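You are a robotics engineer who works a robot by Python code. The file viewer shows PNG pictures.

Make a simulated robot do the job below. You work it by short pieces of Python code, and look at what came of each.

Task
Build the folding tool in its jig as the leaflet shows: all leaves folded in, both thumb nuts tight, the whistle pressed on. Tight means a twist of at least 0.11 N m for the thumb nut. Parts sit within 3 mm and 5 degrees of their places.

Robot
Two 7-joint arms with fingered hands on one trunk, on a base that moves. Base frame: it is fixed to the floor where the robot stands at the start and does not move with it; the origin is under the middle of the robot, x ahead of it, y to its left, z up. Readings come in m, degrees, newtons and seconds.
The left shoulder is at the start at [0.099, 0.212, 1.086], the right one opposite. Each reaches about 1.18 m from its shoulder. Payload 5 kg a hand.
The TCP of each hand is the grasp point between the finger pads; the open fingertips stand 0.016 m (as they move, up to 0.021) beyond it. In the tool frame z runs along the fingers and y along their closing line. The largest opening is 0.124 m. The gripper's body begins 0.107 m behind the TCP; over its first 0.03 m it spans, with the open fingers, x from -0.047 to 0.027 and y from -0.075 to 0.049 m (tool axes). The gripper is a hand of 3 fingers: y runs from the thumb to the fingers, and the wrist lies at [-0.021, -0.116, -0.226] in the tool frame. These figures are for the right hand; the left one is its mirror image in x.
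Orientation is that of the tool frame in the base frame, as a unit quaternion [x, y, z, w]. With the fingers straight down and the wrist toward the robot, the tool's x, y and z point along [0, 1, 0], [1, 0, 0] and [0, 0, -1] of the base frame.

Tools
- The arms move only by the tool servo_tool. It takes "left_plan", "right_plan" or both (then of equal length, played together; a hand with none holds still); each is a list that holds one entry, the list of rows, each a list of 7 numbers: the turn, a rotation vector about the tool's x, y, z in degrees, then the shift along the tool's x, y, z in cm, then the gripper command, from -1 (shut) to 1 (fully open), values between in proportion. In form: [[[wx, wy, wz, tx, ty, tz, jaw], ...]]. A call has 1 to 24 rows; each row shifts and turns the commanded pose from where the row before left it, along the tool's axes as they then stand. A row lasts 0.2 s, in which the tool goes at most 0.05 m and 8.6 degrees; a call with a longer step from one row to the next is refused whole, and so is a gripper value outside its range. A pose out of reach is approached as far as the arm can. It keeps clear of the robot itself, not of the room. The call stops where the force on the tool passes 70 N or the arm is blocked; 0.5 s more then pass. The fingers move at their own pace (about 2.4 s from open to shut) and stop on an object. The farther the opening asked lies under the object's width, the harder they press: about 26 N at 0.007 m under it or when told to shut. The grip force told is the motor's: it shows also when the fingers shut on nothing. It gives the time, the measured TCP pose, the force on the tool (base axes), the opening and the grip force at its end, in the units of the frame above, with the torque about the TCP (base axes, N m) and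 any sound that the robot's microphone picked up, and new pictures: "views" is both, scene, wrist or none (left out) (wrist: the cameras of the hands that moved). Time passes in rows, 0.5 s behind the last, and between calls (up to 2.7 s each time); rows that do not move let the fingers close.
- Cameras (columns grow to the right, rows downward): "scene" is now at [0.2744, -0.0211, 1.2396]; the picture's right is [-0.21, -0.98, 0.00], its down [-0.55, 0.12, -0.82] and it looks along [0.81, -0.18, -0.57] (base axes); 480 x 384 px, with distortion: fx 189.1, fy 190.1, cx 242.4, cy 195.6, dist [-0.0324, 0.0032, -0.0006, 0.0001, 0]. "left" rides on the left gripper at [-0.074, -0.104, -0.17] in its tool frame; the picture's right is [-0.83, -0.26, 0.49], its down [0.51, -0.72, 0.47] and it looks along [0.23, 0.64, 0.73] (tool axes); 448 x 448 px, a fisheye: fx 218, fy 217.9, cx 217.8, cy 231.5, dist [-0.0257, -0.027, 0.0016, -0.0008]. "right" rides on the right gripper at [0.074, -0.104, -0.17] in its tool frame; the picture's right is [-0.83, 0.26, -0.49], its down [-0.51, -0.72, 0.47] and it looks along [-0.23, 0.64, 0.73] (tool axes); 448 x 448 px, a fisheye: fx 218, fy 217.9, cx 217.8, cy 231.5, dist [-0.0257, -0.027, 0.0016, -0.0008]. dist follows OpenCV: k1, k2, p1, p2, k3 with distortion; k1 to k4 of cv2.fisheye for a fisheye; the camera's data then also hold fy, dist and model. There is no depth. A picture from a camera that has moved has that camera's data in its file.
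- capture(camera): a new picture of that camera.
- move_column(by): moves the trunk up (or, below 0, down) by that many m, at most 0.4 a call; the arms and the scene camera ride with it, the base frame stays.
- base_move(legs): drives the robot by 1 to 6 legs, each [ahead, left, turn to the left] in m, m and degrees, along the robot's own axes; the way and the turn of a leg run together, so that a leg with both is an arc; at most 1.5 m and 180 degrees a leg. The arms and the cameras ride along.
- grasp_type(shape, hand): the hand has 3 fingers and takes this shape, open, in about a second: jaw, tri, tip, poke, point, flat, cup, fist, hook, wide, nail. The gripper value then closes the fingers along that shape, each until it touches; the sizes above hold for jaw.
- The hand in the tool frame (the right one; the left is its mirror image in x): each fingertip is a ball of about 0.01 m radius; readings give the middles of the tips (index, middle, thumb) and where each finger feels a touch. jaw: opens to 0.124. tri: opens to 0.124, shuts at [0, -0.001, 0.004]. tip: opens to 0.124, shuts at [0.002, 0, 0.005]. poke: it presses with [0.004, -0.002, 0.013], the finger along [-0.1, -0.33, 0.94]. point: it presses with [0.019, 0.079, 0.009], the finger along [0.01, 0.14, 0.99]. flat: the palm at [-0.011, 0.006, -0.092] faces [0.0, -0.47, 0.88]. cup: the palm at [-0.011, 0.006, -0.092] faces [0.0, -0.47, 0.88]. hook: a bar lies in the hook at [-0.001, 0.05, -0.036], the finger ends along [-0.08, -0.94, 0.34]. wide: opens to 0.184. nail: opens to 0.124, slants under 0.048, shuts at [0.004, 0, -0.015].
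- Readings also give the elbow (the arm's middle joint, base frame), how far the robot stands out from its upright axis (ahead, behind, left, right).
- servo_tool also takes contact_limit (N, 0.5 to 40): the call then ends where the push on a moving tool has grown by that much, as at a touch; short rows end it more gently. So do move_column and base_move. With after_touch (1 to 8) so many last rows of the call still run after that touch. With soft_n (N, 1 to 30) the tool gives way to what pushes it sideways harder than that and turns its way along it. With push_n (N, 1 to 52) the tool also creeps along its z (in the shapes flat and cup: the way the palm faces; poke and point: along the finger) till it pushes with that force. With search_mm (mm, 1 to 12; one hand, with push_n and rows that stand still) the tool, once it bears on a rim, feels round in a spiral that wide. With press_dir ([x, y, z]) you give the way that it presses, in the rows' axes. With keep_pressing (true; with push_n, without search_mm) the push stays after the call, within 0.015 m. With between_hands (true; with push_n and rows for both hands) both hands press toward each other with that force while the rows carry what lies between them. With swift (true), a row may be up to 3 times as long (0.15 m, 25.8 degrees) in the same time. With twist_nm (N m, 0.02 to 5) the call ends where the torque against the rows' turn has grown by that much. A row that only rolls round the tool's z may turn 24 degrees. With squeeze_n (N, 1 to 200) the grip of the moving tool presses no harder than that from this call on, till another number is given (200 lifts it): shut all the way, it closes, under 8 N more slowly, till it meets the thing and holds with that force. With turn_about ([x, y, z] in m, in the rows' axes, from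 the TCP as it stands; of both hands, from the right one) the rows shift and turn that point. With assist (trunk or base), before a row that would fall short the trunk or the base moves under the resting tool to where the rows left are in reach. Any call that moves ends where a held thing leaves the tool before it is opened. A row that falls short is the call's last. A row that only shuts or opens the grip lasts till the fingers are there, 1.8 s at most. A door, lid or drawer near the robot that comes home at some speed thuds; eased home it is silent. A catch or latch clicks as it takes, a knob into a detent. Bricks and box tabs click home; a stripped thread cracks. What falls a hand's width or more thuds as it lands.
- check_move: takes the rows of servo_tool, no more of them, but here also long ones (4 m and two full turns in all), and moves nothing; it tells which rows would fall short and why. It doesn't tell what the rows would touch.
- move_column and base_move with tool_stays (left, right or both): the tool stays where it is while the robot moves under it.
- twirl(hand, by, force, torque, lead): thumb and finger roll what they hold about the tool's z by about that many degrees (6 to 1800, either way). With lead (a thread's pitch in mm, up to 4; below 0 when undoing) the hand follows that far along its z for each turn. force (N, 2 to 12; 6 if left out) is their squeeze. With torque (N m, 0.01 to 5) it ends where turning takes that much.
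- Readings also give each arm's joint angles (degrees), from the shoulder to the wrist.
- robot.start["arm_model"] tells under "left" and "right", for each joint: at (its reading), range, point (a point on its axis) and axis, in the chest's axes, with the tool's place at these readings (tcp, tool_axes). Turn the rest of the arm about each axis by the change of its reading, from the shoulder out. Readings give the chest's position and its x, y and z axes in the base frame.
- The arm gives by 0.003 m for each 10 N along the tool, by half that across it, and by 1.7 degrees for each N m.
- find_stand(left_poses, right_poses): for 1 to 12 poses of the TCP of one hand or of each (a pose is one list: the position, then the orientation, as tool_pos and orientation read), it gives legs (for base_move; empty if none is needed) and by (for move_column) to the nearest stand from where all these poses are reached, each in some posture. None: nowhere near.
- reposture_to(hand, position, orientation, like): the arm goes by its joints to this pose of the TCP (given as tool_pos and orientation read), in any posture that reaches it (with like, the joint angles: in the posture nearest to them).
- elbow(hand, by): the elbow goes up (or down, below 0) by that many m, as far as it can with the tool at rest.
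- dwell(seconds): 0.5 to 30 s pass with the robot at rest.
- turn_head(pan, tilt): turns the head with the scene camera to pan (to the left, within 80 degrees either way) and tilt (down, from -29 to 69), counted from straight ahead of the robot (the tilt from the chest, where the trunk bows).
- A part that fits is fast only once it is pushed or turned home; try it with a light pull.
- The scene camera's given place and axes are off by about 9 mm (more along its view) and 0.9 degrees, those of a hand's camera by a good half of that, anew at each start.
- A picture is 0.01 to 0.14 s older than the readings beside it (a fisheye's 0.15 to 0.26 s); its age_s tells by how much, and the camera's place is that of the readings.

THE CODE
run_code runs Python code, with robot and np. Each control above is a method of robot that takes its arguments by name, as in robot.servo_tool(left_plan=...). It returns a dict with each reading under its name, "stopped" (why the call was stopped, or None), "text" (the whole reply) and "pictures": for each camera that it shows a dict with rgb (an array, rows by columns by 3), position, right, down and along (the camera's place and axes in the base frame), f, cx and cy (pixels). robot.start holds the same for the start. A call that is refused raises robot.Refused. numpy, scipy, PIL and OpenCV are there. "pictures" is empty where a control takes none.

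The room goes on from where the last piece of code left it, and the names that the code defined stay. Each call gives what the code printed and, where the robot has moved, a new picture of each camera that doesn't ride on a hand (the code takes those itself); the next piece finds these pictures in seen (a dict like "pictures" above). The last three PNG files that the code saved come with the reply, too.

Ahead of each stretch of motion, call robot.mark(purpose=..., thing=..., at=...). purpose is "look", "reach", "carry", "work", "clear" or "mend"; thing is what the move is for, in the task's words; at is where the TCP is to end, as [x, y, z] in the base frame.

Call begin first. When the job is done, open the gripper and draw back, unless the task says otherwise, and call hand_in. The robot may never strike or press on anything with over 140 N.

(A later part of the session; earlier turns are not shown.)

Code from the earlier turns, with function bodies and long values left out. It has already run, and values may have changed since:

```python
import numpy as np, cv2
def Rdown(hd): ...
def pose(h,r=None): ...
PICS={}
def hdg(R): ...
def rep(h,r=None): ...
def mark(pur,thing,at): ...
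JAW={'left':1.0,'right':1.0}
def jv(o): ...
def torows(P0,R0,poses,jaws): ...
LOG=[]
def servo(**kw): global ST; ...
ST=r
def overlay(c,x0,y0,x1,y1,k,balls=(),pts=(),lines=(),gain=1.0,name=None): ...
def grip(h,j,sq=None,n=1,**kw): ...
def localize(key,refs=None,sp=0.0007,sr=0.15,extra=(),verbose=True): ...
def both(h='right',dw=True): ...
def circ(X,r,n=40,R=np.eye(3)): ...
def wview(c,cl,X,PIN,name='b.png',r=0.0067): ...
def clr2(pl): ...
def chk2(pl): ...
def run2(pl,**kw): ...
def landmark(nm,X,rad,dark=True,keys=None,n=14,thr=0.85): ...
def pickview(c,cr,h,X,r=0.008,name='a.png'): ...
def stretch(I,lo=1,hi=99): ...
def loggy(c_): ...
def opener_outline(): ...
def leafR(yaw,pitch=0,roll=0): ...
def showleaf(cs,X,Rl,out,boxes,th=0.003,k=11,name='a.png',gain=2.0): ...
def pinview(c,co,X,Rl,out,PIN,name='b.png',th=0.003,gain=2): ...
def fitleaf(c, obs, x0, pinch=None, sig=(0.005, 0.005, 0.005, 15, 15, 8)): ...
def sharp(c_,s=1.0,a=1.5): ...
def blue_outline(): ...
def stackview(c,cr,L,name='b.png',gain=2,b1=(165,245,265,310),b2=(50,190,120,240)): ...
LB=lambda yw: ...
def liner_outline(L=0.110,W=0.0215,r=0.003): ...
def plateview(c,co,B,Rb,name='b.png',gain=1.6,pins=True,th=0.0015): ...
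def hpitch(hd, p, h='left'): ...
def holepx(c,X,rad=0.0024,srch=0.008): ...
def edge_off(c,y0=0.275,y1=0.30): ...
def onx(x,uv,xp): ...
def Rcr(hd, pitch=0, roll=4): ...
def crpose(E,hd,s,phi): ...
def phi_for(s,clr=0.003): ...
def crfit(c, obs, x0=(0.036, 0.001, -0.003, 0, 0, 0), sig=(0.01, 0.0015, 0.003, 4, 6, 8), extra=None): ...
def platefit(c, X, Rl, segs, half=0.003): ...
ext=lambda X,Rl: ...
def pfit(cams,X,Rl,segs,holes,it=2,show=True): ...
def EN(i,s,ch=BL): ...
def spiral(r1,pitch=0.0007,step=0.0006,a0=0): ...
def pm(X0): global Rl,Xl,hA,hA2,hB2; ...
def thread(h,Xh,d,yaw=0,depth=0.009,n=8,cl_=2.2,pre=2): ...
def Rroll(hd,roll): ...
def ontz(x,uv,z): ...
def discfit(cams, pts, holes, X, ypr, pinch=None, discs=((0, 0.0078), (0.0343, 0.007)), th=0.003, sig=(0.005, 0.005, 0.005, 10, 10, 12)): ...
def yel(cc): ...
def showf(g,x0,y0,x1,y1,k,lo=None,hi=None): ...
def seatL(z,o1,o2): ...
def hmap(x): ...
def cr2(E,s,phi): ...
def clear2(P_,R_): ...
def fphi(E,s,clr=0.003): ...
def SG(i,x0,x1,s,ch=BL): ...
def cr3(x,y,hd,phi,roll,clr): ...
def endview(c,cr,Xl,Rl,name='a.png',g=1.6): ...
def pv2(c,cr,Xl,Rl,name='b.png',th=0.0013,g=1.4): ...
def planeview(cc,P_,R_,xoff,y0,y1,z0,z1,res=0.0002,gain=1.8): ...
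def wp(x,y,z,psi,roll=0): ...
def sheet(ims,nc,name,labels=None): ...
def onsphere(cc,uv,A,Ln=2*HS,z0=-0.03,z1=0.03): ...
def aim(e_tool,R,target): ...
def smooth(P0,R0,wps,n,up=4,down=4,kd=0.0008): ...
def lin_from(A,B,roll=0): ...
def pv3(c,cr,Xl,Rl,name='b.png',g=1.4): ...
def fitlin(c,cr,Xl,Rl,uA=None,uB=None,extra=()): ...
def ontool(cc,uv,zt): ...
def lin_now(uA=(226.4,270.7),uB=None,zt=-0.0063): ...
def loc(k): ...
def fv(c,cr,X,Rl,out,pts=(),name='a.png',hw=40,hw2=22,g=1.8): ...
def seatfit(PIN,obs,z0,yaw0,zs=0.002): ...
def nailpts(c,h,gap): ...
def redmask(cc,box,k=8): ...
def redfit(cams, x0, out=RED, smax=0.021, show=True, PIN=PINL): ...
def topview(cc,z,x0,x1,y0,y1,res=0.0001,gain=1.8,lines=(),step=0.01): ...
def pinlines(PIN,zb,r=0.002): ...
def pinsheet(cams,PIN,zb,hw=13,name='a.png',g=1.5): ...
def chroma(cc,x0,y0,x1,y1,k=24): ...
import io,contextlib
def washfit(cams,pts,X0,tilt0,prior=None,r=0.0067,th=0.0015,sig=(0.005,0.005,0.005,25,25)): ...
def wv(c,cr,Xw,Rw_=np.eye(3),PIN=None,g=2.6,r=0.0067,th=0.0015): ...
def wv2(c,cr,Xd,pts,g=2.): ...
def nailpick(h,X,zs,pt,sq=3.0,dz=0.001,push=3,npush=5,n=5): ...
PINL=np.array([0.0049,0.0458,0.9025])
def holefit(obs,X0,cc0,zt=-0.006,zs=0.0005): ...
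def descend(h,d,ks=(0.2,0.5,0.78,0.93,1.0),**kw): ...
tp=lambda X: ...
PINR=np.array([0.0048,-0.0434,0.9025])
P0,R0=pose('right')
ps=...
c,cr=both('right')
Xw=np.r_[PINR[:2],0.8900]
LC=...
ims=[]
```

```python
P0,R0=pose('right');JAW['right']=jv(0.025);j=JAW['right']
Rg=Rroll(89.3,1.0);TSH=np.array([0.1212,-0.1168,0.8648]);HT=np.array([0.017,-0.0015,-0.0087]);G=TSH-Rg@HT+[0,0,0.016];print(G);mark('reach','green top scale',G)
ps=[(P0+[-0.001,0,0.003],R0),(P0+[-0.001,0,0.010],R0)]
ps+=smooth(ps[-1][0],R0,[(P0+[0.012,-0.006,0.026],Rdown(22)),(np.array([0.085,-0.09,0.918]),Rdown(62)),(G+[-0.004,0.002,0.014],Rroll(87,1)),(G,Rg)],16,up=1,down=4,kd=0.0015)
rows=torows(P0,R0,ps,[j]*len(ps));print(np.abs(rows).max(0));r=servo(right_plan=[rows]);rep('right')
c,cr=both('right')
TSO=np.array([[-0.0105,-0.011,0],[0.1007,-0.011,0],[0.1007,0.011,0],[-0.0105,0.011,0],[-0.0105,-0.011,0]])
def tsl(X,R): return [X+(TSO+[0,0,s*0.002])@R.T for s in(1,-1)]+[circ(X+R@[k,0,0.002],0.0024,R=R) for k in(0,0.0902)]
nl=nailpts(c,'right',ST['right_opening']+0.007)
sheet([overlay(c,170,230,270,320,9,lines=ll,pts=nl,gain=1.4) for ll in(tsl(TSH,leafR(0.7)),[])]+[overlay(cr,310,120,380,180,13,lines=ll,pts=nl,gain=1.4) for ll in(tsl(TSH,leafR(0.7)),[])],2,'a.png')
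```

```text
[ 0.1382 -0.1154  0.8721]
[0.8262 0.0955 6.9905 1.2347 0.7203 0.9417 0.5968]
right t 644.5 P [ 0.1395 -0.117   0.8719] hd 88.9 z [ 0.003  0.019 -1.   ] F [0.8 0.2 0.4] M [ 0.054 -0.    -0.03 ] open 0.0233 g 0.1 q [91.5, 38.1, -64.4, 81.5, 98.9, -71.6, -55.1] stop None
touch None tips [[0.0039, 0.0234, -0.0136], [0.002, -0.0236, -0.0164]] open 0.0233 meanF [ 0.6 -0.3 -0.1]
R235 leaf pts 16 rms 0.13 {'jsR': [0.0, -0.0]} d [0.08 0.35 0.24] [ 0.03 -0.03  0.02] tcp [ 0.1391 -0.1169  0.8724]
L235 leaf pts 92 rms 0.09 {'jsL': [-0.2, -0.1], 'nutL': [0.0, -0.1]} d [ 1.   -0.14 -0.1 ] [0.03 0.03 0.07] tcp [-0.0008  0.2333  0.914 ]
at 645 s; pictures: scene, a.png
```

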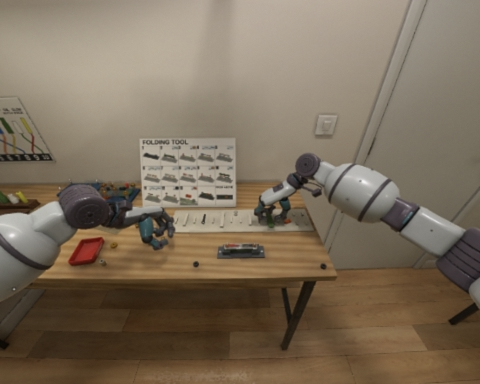

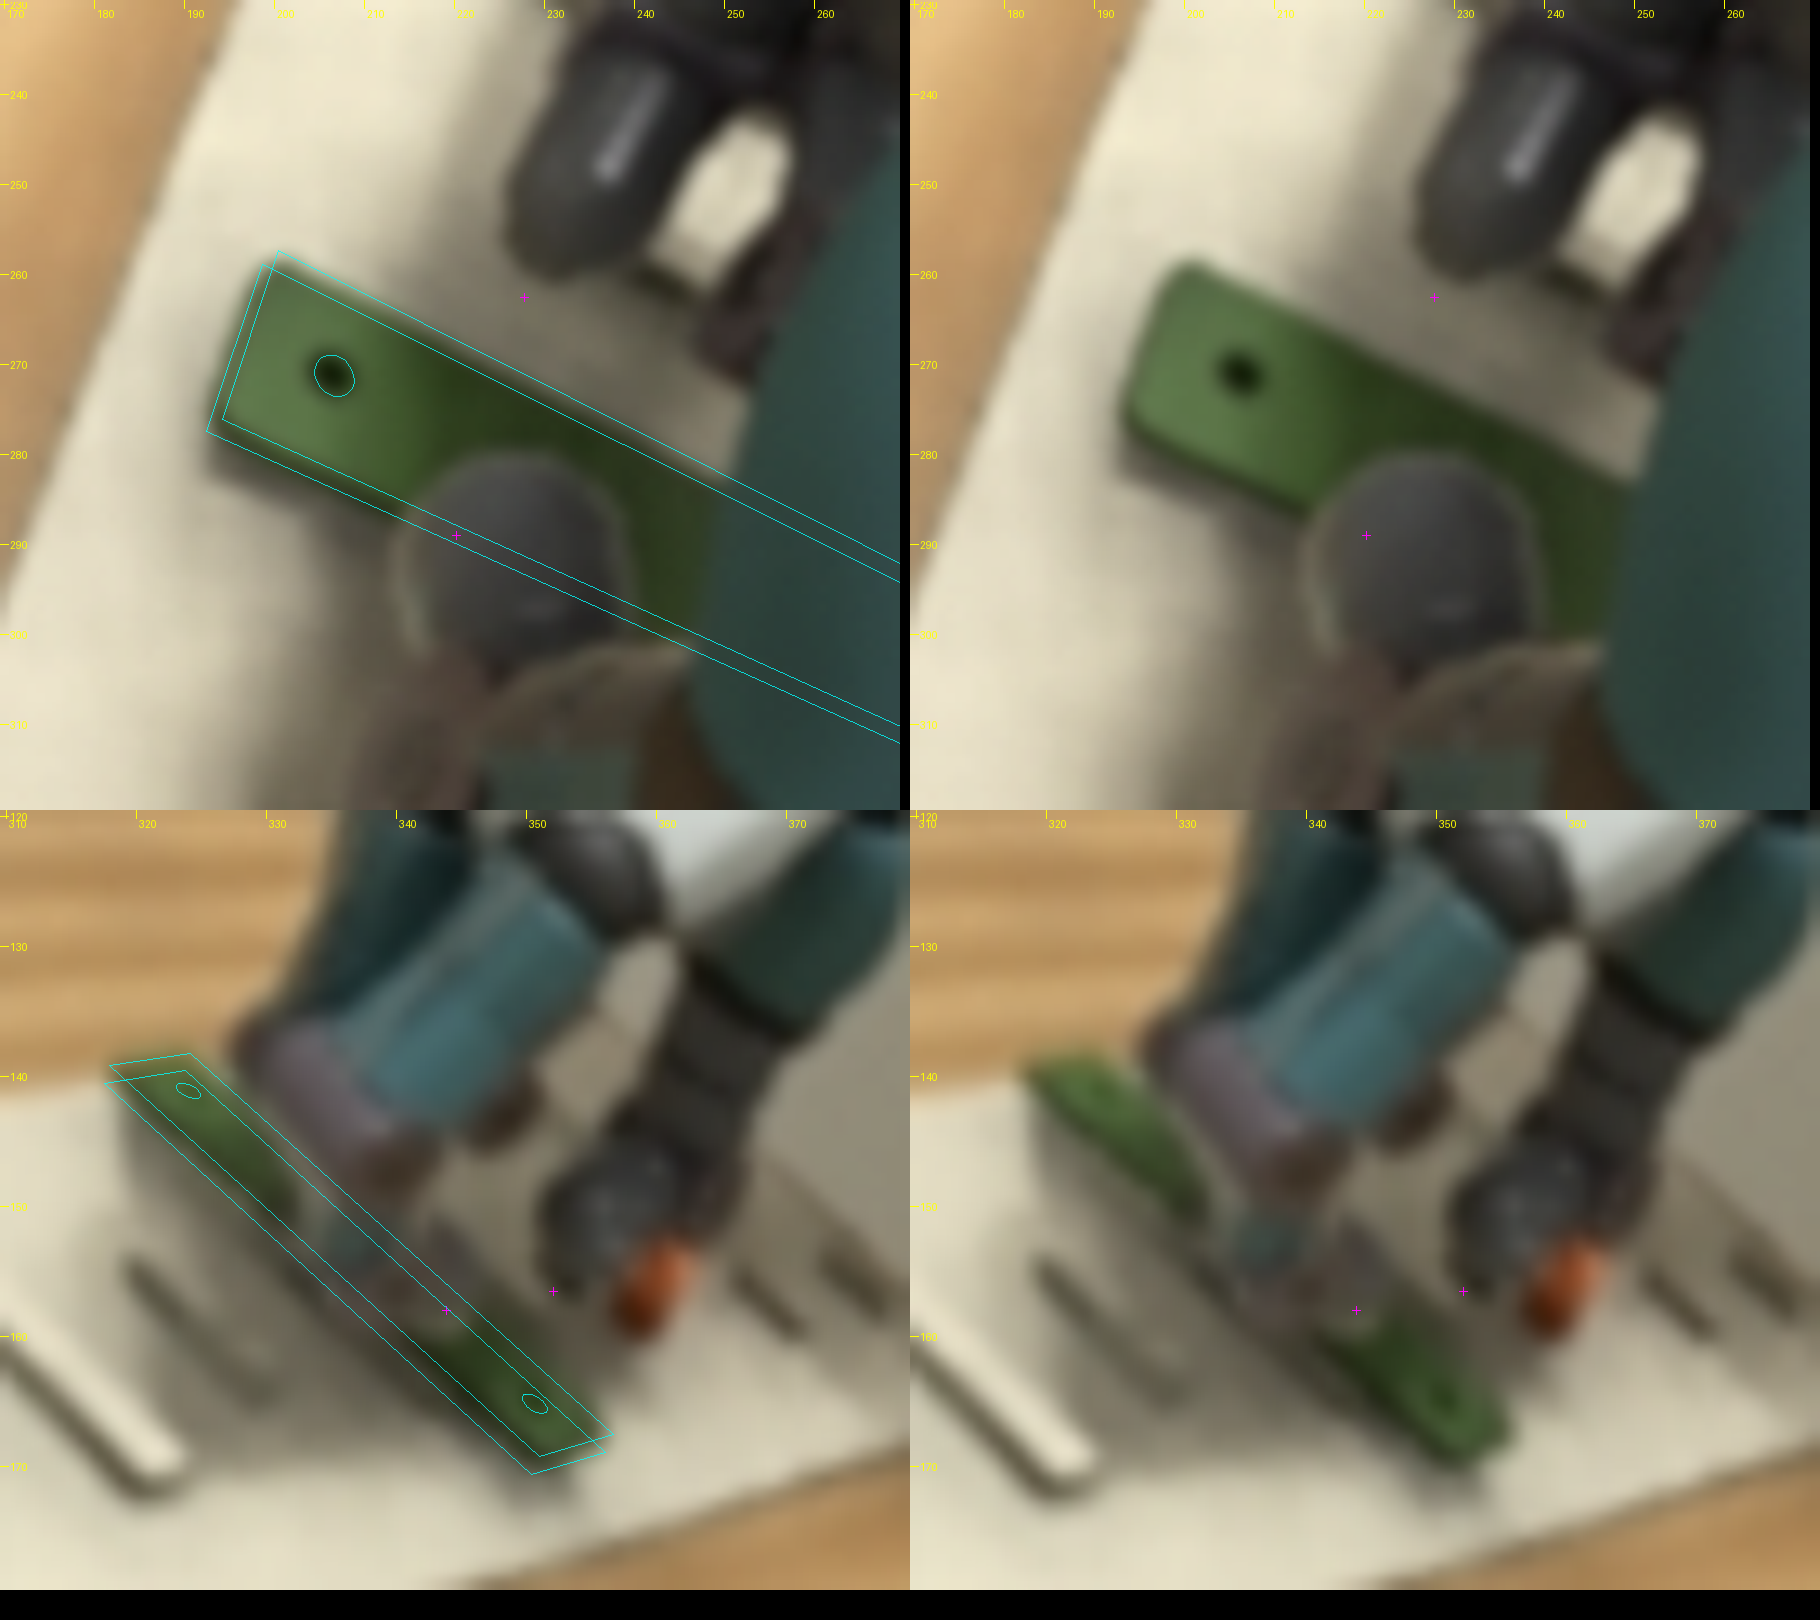

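```python
d=np.array([0.1384,-0.1151,0.8562])-c['tcp'];mark('reach','green top scale',pose('right')[0]+d)
r=descend('right',d,ks=(0.15,0.4,0.65,0.87,1.0),contact_limit=2.5)
c,cr=both('right',dw=False);nl=nailpts(c,'right',ST['right_opening']+0.007)
sheet([overlay(c,185,235,265,305,11,lines=ll,pts=nl,gain=1.4) for ll in(tsl(TSH,leafR(0.7)),[])],2,'a.png')
```

```text
right t 646.4 P [ 0.1375 -0.1138  0.8561] hd 88.9 z [ 0.003  0.019 -1.   ] F [ 0.1 -0.4  0.7] M [ 0.019  0.007 -0.02 ] open 0.0233 g 0.1 q [91.0, 37.9, -65.5, 80.9, 99.0, -70.2, -55.9] stop None
touch None tips [[0.0039, 0.0234, -0.0136], [0.002, -0.0236, -0.0164]] open 0.0233 meanF None
R236 leaf pts 16 rms 0.14 {'jsR': [-0.1, 0.0]} d [-0.04 -0.44  0.12] [ 0.01 -0.06 -0.04] tcp [ 0.1378 -0.1148  0.8568]
L236 leaf pts 92 rms 0.09 {'jsL': [-0.1, 0.0], 'nutL': [0.1, -0.2]} d [ 1.16 -0.25  0.3 ] [0.04 0.02 0.09] tcp [-0.0006  0.2332  0.9142]
at 646 s; pictures: scene, a.png
```

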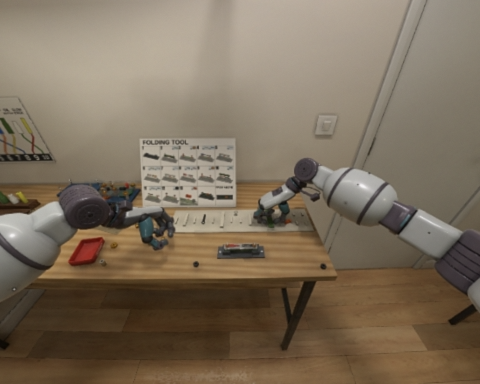

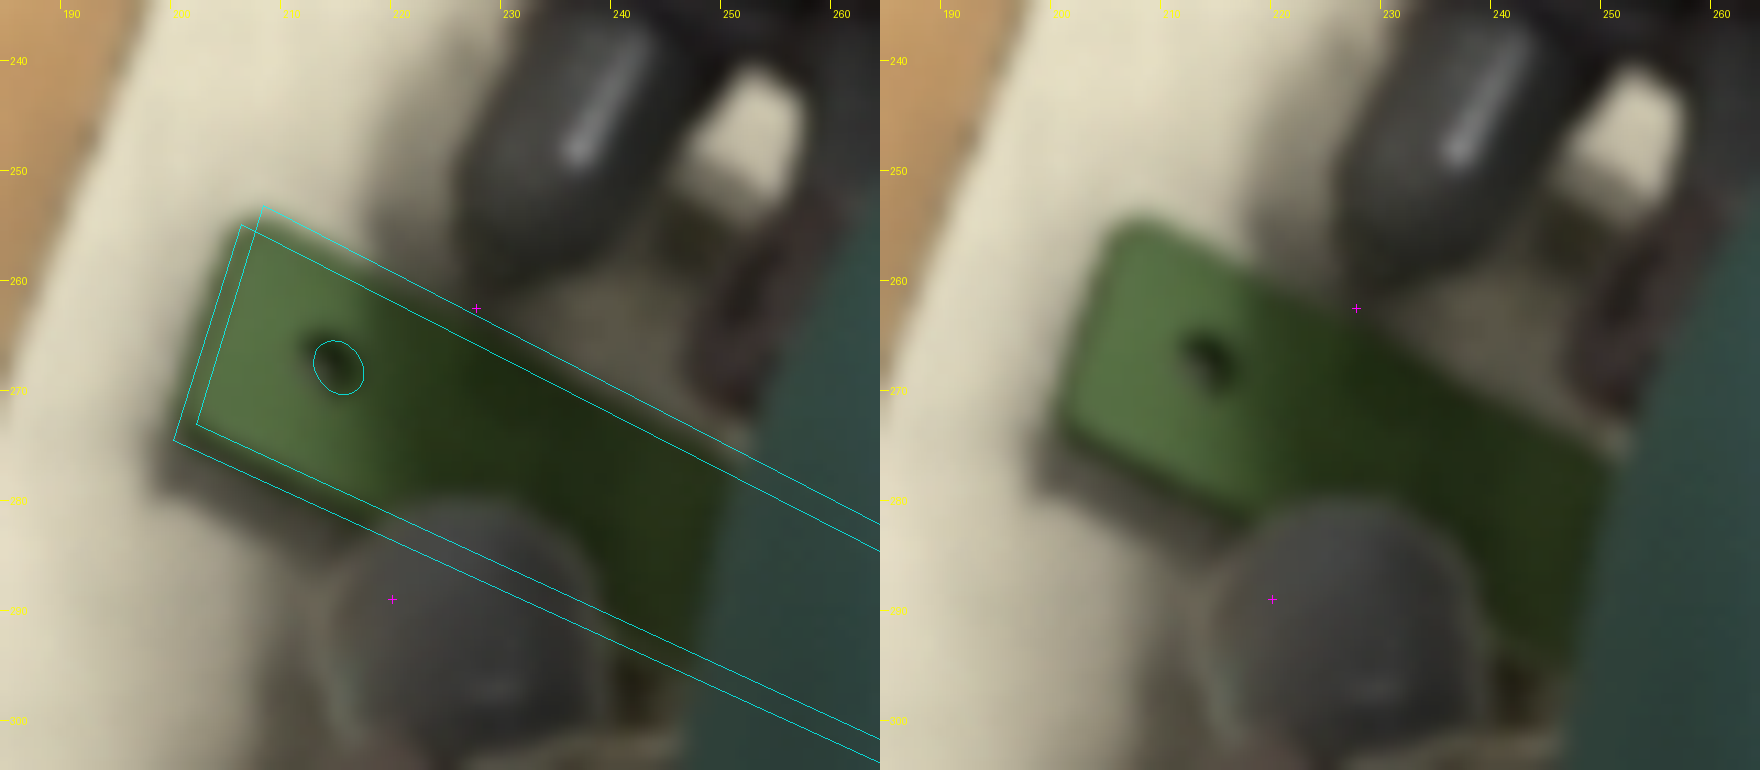

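```python
grip('right',-1,4.0)
c,cr=both('right');print(ST['right_gripper_force'])
sheet([overlay(c,185,235,265,305,11,lines=ll,gain=1.4) for ll in(tsl(TSH,leafR(0.7)),[])]+[overlay(cr,310,120,380,180,13,lines=ll,gain=1.4) for ll in(tsl(TSH,leafR(0.7)),[])],2,'a.png')
```

```text
right t 647.5 P [ 0.1377 -0.1138  0.8563] hd 88.9 z [ 0.003  0.019 -1.   ] F [ 0.2 -0.7  1.4] M [ 0.009  0.004 -0.02 ] open 0.0149 g 3.9 q [91.0, 37.9, -65.5, 81.0, 98.9, -70.2, -55.8] stop None
   tips [[0.0052, 0.0172, -0.0142], [-0.0126, -0.0044, -0.0623], [0.0038, -0.0199, -0.0172]] ['right_touch: [[0.0021, 0.0102, -0.0081], -, [-0.0003, -0.0119, -0.0085]]']
touch [[0.0009, 0.0099, -0.0081], None, [0.0, -0.0113, -0.0074]] tips [[0.0051, 0.0171, -0.014], [0.0028, -0.0206, -0.0159]] open 0.0148 meanF [-0.2 -0.1  1.4]
R237 leaf pts 17 rms 0.14 {'jsR': [-0.0, 0.0]} d [ 0.66 -0.86 -0.53] [-0.02 -0.04 -0.06] tcp [ 0.1384 -0.1151  0.8564]
L237 leaf pts 92 rms 0.09 {'jsL': [-0.2, -0.1], 'nutL': [0.0, -0.1]} d [ 1.08 -0.12 -0.16] [0.03 0.04 0.06] tcp [-0.0009  0.2333  0.914 ]
3.5
at 648 s; pictures: scene, a.png
```

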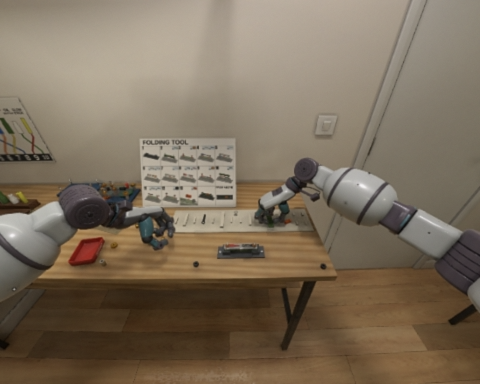

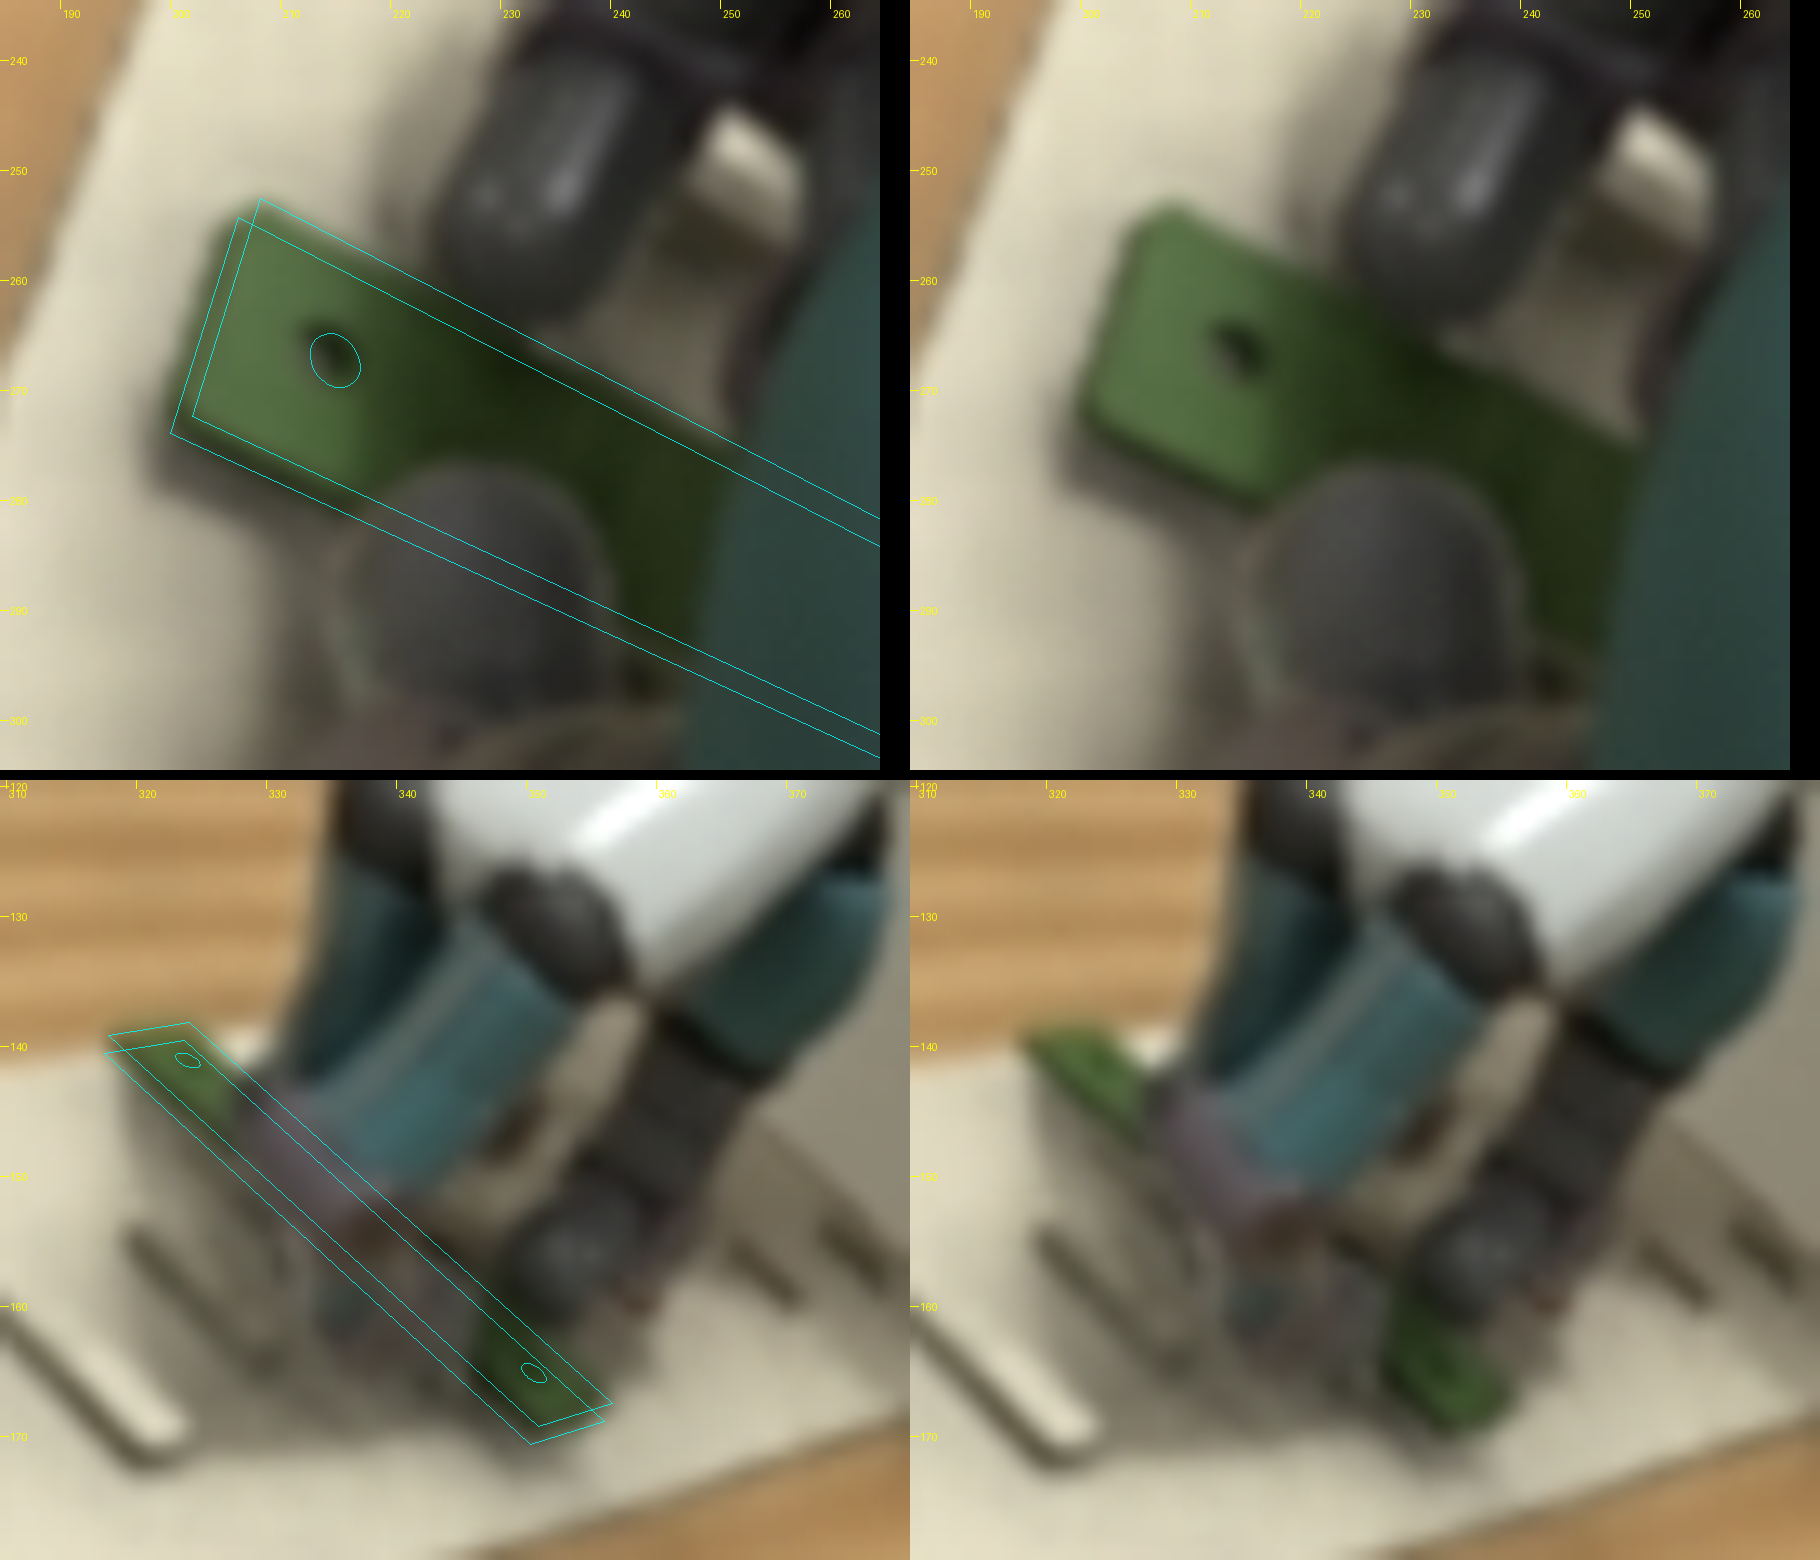

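```python
HT=(TSH-c['tcp'])@c['Rt'];RT_=c['Rt'].T@leafR(0.7);print(HT)
P0,R0=pose('right');mark('carry','green top scale',P0+[0,0,0.012])
ps=[(P0+[0,0,s],R0) for s in(0.0015,0.0045,0.0085,0.012)]
r=servo(right_plan=[torows(P0,R0,ps,[-1]*4)]);rep('right')
c,cr=both('right');Xt=c['tcp']+c['Rt']@HT;Rt_=c['Rt']@RT_
sheet([overlay(c,185,235,265,305,11,lines=ll,gain=1.4) for ll in(tsl(Xt,Rt_),[])]+[overlay(cr,310,120,380,180,13,lines=ll,gain=1.4) for ll in(tsl(Xt,Rt_),[])],2,'a.png')
```

```text
[ 0.0171 -0.0019 -0.0085]
right t 649.2 P [ 0.1374 -0.1157  0.8684] hd 88.9 z [ 0.005  0.019 -1.   ] F [ 0.4 -0.5 -0.1] M [ 0.02  -0.024  0.   ] open 0.0148 g 4.5 q [91.5, 38.2, -65.1, 81.7, 99.0, -70.9, -55.0] stop None
touch [[0.0018, 0.0098, -0.0066], None, [-0.0008, -0.0125, -0.0056]] tips [[0.0051, 0.0171, -0.014], [0.0028, -0.0206, -0.0159]] open 0.0148 meanF [-0.  -0.1  0. ]
R238 leaf pts 16 rms 0.13 {'jsR': [0.0, 0.0]} d [0.34 0.37 0.22] [ 0.02 -0.08  0.03] tcp [ 0.1377 -0.1152  0.8683]
L238 leaf pts 92 rms 0.09 {'jsL': [-0.3, -0.2], 'nutL': [0.1, -0.1]} d [ 1.11 -0.18 -0.2 ] [0.04 0.04 0.08] tcp [-0.0007  0.2332  0.9139]
at 650 s; pictures: scene, a.png
```

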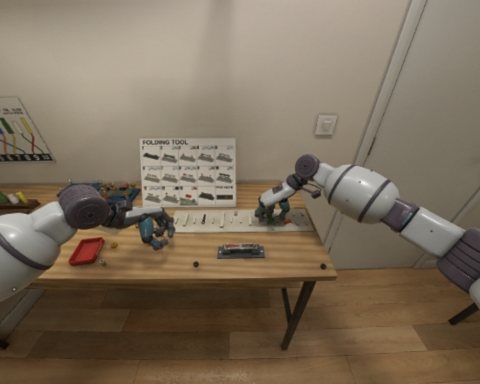

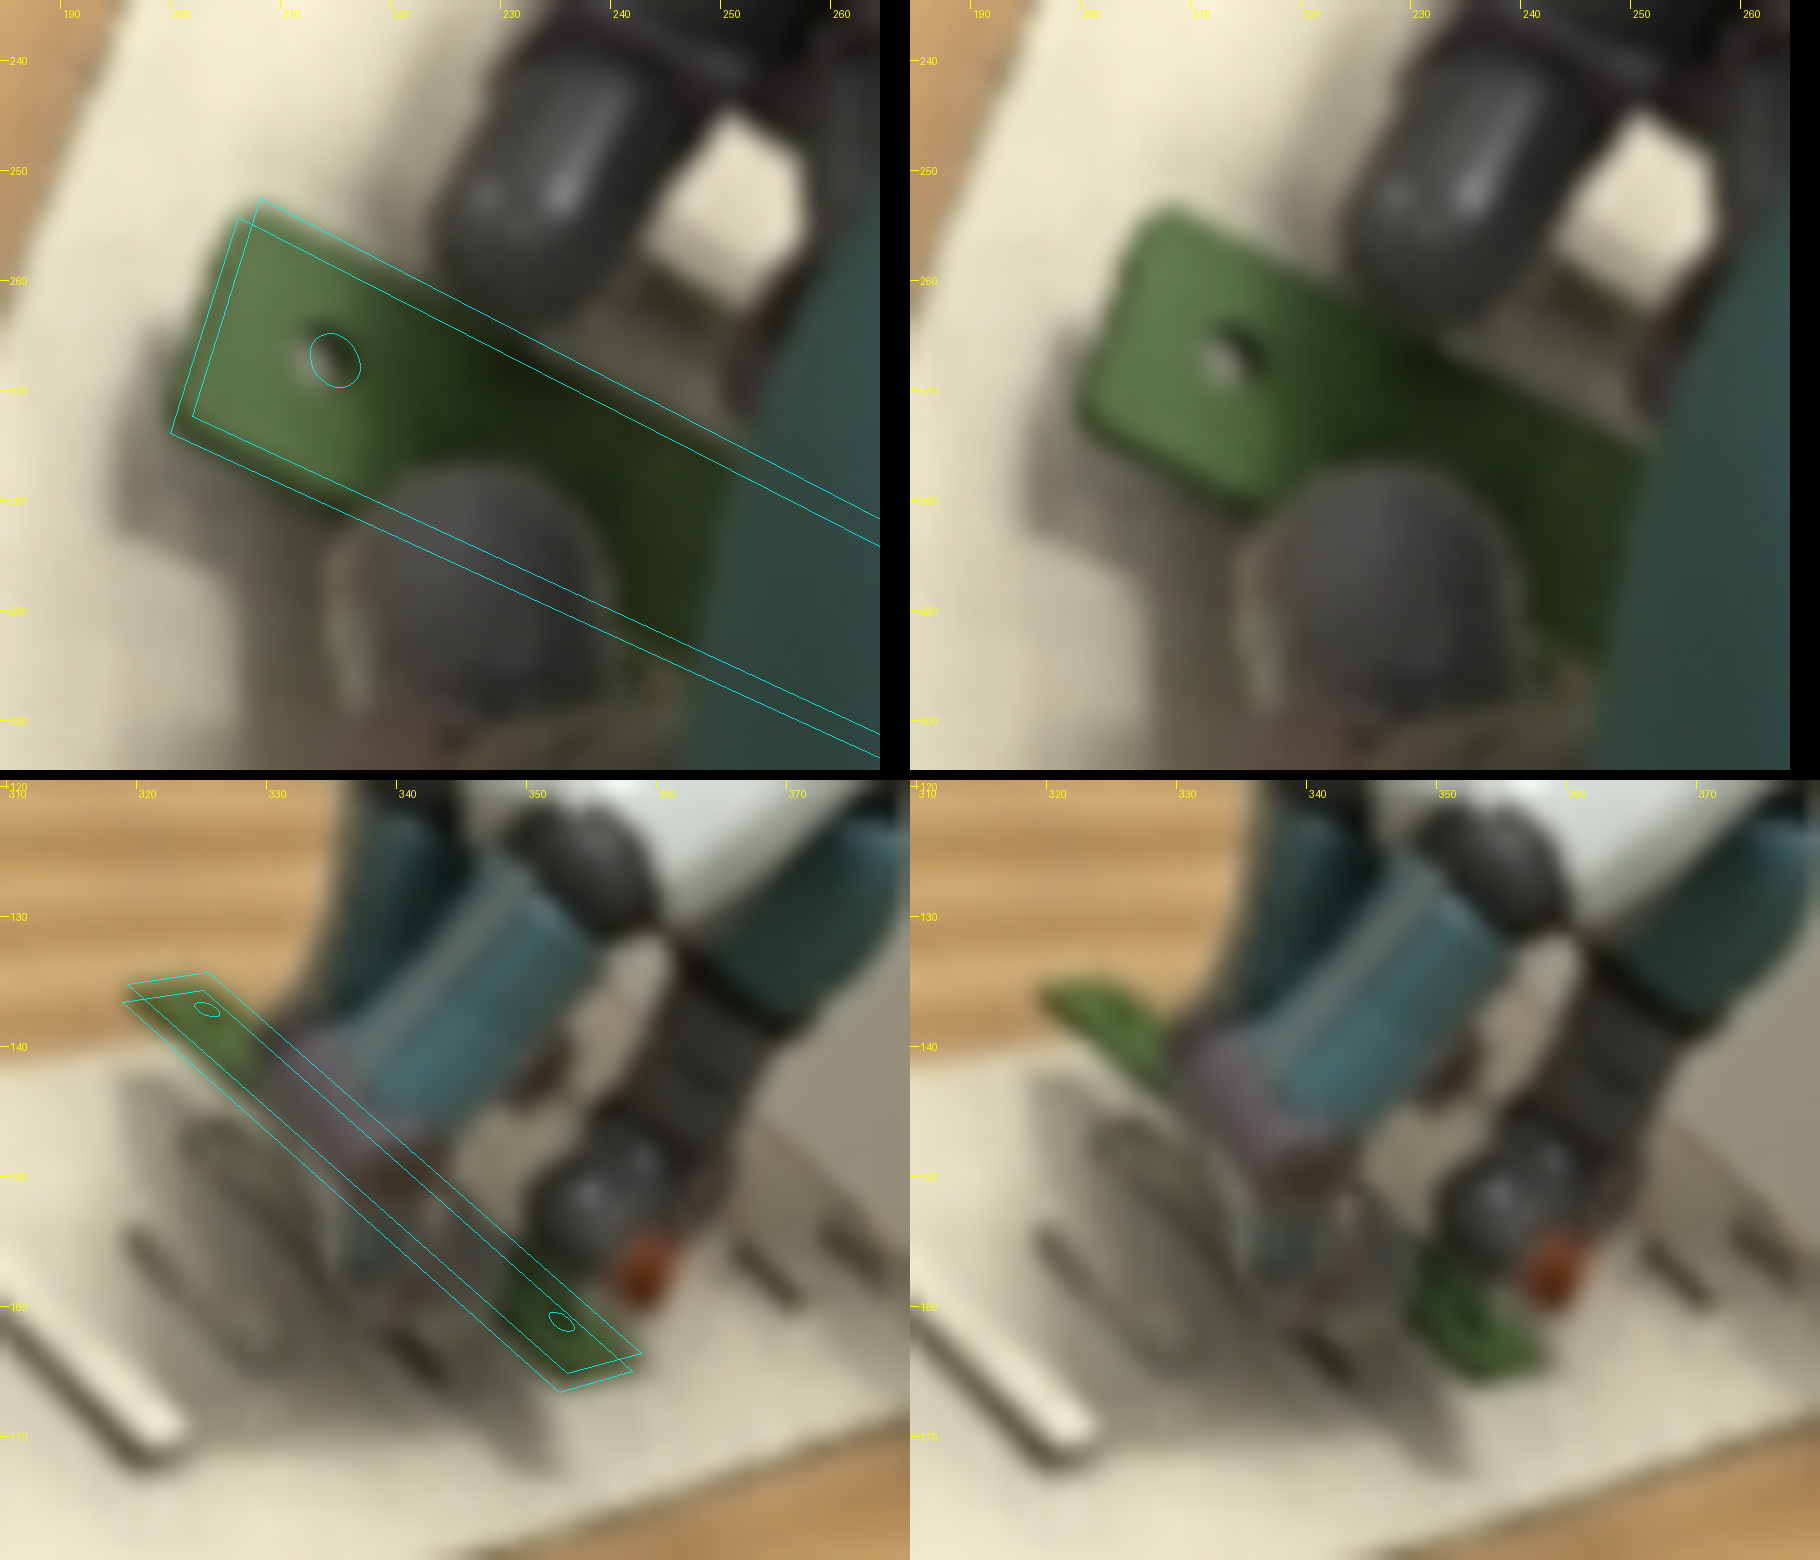

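```python
import inspect
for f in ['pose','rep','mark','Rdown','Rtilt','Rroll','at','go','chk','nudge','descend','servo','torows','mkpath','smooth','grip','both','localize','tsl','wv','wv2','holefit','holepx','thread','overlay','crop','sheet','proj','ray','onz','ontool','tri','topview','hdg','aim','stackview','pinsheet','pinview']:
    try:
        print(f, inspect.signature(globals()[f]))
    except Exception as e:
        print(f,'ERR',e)
print(HT, RT_)
print(pose('right'), pose('left'))
```

```text
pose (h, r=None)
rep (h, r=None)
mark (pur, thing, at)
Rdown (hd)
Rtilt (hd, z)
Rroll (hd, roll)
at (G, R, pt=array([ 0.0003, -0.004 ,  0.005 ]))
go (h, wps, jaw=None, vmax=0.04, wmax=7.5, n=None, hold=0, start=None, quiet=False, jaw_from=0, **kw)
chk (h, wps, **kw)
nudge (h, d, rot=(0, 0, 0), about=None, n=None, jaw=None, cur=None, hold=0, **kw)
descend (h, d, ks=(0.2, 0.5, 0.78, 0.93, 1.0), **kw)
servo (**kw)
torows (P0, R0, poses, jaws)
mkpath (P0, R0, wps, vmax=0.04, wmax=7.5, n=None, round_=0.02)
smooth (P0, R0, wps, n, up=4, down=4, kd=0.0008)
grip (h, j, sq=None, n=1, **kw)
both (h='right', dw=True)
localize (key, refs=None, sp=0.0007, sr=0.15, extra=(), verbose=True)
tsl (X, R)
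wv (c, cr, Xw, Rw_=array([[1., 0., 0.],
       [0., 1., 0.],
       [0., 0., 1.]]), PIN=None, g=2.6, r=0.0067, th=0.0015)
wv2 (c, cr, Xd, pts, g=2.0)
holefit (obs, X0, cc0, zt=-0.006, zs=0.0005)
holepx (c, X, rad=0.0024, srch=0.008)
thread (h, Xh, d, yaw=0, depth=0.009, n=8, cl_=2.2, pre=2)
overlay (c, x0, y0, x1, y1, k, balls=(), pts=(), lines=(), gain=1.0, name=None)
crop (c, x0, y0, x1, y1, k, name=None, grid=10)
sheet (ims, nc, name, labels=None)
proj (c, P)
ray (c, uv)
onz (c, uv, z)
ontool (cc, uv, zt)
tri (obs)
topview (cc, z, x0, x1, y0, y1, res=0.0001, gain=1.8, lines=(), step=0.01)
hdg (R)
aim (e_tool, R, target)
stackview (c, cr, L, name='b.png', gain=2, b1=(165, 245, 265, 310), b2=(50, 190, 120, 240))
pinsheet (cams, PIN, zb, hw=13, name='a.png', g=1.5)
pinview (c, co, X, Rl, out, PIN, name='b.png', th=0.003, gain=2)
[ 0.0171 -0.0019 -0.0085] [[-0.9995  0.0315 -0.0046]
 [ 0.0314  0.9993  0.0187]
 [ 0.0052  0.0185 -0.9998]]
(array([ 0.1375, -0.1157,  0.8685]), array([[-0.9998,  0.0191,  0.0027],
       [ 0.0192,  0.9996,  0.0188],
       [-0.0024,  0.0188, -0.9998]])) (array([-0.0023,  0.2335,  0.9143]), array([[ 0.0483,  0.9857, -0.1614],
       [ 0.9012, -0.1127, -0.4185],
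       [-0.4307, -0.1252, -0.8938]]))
at 650 s; pictures: none, as the robot has not moved
```

```python
import dis
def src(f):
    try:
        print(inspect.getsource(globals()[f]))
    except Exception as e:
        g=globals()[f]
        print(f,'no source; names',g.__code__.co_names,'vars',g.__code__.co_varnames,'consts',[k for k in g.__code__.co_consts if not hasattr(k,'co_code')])
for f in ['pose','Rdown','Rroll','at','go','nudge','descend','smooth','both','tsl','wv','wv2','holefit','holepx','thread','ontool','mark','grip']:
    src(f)
```

```text
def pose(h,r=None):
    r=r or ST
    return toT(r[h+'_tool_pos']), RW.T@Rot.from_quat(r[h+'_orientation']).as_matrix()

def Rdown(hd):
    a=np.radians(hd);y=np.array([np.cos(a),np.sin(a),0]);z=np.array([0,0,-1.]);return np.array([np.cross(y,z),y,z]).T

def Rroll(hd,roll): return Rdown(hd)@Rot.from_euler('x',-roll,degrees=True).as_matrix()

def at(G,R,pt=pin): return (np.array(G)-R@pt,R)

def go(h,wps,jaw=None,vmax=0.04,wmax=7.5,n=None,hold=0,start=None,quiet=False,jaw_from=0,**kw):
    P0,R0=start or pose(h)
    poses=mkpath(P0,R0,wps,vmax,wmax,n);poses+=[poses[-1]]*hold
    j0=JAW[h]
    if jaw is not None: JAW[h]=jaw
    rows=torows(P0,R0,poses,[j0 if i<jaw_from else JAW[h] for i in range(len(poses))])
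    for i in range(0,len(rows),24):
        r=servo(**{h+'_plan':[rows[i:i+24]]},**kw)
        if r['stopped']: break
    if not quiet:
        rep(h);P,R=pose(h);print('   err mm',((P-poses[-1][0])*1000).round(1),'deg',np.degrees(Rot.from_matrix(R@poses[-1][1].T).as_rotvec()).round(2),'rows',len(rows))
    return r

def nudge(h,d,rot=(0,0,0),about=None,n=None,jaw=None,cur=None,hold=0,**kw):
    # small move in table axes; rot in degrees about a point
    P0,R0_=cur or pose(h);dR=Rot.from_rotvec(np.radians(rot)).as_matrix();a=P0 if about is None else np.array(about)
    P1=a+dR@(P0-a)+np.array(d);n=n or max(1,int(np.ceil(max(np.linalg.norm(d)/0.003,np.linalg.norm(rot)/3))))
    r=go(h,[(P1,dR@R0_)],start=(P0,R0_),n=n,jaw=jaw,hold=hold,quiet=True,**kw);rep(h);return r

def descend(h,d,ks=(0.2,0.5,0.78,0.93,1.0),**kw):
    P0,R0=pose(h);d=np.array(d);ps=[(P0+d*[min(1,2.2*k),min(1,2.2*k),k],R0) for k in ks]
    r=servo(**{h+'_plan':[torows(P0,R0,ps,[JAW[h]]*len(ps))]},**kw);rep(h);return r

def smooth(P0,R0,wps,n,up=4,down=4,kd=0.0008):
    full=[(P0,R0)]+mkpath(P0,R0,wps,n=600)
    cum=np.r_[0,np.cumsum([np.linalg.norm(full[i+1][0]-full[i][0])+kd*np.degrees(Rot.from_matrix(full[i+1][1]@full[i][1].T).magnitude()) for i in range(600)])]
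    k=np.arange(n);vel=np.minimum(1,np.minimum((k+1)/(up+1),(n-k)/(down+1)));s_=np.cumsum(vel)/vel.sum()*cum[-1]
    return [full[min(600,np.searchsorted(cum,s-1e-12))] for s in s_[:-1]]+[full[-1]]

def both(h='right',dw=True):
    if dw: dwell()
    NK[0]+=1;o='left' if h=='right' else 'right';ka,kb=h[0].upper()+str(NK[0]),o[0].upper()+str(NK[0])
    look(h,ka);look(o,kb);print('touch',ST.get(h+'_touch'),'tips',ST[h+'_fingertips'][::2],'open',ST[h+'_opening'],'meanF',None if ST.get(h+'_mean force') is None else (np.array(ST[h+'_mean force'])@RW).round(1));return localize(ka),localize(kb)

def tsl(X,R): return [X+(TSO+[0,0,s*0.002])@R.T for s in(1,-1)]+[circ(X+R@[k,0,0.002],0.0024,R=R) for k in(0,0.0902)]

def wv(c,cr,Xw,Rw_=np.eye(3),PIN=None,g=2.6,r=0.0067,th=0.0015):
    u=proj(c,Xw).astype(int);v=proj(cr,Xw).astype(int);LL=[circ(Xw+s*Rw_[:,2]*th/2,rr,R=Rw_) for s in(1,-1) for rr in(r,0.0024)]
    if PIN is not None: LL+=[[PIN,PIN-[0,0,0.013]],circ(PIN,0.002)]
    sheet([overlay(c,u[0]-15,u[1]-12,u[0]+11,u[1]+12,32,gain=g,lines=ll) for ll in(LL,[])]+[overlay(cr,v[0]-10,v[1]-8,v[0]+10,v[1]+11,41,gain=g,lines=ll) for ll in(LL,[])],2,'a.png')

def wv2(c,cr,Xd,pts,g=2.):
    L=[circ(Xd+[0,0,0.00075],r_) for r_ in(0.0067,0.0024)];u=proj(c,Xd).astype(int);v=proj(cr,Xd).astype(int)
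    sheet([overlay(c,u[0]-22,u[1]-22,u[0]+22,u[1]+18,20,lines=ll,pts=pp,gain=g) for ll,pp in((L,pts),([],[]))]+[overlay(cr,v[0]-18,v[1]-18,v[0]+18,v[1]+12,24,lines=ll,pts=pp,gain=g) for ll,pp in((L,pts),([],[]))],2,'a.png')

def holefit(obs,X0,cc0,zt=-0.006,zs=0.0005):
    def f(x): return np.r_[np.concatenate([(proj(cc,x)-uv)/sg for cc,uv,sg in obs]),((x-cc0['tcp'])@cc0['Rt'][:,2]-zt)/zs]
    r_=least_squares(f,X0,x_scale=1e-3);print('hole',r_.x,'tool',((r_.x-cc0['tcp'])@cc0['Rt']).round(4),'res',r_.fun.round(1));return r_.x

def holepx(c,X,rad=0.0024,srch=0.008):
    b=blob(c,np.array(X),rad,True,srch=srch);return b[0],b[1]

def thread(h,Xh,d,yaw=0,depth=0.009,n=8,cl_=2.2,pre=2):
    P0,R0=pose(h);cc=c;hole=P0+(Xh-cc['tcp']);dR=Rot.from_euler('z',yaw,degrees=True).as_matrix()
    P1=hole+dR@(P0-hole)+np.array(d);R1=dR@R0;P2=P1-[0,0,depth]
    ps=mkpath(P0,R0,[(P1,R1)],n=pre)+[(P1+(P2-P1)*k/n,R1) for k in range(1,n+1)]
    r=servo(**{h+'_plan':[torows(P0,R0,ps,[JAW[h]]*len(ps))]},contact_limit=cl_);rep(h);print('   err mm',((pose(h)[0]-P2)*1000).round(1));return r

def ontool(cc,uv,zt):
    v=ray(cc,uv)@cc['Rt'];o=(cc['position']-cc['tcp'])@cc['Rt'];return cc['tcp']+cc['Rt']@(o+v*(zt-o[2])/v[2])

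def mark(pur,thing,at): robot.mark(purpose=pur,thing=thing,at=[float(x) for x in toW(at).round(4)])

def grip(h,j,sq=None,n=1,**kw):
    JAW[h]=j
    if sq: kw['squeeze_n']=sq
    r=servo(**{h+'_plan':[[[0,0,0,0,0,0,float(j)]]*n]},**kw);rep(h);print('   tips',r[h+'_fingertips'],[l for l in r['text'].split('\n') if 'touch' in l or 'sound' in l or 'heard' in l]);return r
at 650 s; pictures: none, as the robot has not moved
```

```python
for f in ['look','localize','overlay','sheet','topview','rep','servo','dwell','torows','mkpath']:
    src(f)
cs=robot.capture(camera='scene')['pictures']['scene']
cR=robot.capture(camera='right')['pictures']['right']
cL=robot.capture(camera='left')['pictures']['left']
from PIL import Image
im=Image.new('RGB',(1800,900))
im.paste(Image.fromarray(cR['rgb']).resize((900,900),Image.LANCZOS),(0,0))
im.paste(Image.fromarray(cL['rgb']).resize((900,900),Image.LANCZOS),(900,0))
im.save('a.png')
Image.fromarray(cs['rgb']).resize((1440,1152),Image.LANCZOS).save('b.png')
```

```text
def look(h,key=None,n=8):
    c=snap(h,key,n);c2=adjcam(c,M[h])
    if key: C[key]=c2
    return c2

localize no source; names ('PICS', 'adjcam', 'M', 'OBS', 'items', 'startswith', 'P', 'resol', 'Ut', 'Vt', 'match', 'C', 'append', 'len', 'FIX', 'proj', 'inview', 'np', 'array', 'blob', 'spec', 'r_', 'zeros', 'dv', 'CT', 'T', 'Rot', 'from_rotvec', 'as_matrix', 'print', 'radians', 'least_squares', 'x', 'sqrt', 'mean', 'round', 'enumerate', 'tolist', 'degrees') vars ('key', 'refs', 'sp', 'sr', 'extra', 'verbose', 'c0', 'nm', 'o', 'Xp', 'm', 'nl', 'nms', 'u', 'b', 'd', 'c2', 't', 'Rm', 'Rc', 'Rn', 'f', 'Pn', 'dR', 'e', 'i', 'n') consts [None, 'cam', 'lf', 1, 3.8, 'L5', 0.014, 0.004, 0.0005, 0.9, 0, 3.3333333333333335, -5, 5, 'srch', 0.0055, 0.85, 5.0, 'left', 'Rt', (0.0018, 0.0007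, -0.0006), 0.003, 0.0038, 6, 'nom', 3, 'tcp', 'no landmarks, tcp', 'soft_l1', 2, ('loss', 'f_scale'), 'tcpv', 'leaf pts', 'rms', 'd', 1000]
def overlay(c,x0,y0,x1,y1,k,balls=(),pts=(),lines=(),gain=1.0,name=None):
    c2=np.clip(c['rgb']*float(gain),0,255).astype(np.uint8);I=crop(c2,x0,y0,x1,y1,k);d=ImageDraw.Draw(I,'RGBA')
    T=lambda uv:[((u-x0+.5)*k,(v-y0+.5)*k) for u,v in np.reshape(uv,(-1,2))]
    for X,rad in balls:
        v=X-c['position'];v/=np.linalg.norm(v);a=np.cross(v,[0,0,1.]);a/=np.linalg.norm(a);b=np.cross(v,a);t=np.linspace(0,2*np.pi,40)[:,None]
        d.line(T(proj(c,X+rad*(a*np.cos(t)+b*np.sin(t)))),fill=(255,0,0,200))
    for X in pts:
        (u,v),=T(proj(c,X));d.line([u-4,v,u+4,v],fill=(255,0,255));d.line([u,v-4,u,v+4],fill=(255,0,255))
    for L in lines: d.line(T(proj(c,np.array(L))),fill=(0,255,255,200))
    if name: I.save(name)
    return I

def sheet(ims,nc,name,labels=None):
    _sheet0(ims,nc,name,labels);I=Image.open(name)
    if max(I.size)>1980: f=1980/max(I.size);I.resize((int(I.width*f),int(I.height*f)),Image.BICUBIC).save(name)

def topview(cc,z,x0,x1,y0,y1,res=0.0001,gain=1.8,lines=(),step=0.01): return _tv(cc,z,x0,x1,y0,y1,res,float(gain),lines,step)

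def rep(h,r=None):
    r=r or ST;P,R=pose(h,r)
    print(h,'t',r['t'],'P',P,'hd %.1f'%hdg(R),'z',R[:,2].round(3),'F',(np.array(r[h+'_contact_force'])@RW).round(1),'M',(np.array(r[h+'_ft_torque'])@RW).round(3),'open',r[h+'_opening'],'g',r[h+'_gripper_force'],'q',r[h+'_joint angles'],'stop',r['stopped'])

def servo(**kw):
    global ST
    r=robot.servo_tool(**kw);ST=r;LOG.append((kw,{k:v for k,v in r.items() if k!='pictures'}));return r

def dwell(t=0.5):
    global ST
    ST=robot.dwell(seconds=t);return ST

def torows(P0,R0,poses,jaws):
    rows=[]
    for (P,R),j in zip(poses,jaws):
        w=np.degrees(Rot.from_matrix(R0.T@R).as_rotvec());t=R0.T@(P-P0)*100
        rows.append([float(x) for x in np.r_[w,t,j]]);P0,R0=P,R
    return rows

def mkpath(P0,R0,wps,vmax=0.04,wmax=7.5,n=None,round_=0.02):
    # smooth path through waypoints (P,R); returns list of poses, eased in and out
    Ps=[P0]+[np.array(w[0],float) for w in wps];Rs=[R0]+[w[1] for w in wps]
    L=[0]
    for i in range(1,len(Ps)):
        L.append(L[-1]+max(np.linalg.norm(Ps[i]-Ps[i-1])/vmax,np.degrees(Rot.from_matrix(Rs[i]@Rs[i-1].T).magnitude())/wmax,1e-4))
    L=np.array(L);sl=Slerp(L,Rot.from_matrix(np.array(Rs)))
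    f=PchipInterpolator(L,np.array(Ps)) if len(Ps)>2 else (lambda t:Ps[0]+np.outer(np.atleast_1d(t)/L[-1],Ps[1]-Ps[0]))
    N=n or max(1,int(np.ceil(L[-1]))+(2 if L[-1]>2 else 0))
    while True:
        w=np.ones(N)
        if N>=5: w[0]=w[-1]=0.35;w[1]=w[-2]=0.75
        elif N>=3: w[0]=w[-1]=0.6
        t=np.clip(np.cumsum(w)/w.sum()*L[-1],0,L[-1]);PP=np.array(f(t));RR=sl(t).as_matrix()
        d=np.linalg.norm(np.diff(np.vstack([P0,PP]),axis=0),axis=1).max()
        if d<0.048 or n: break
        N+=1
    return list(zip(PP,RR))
at 650 s; pictures: a.png, b.png
```

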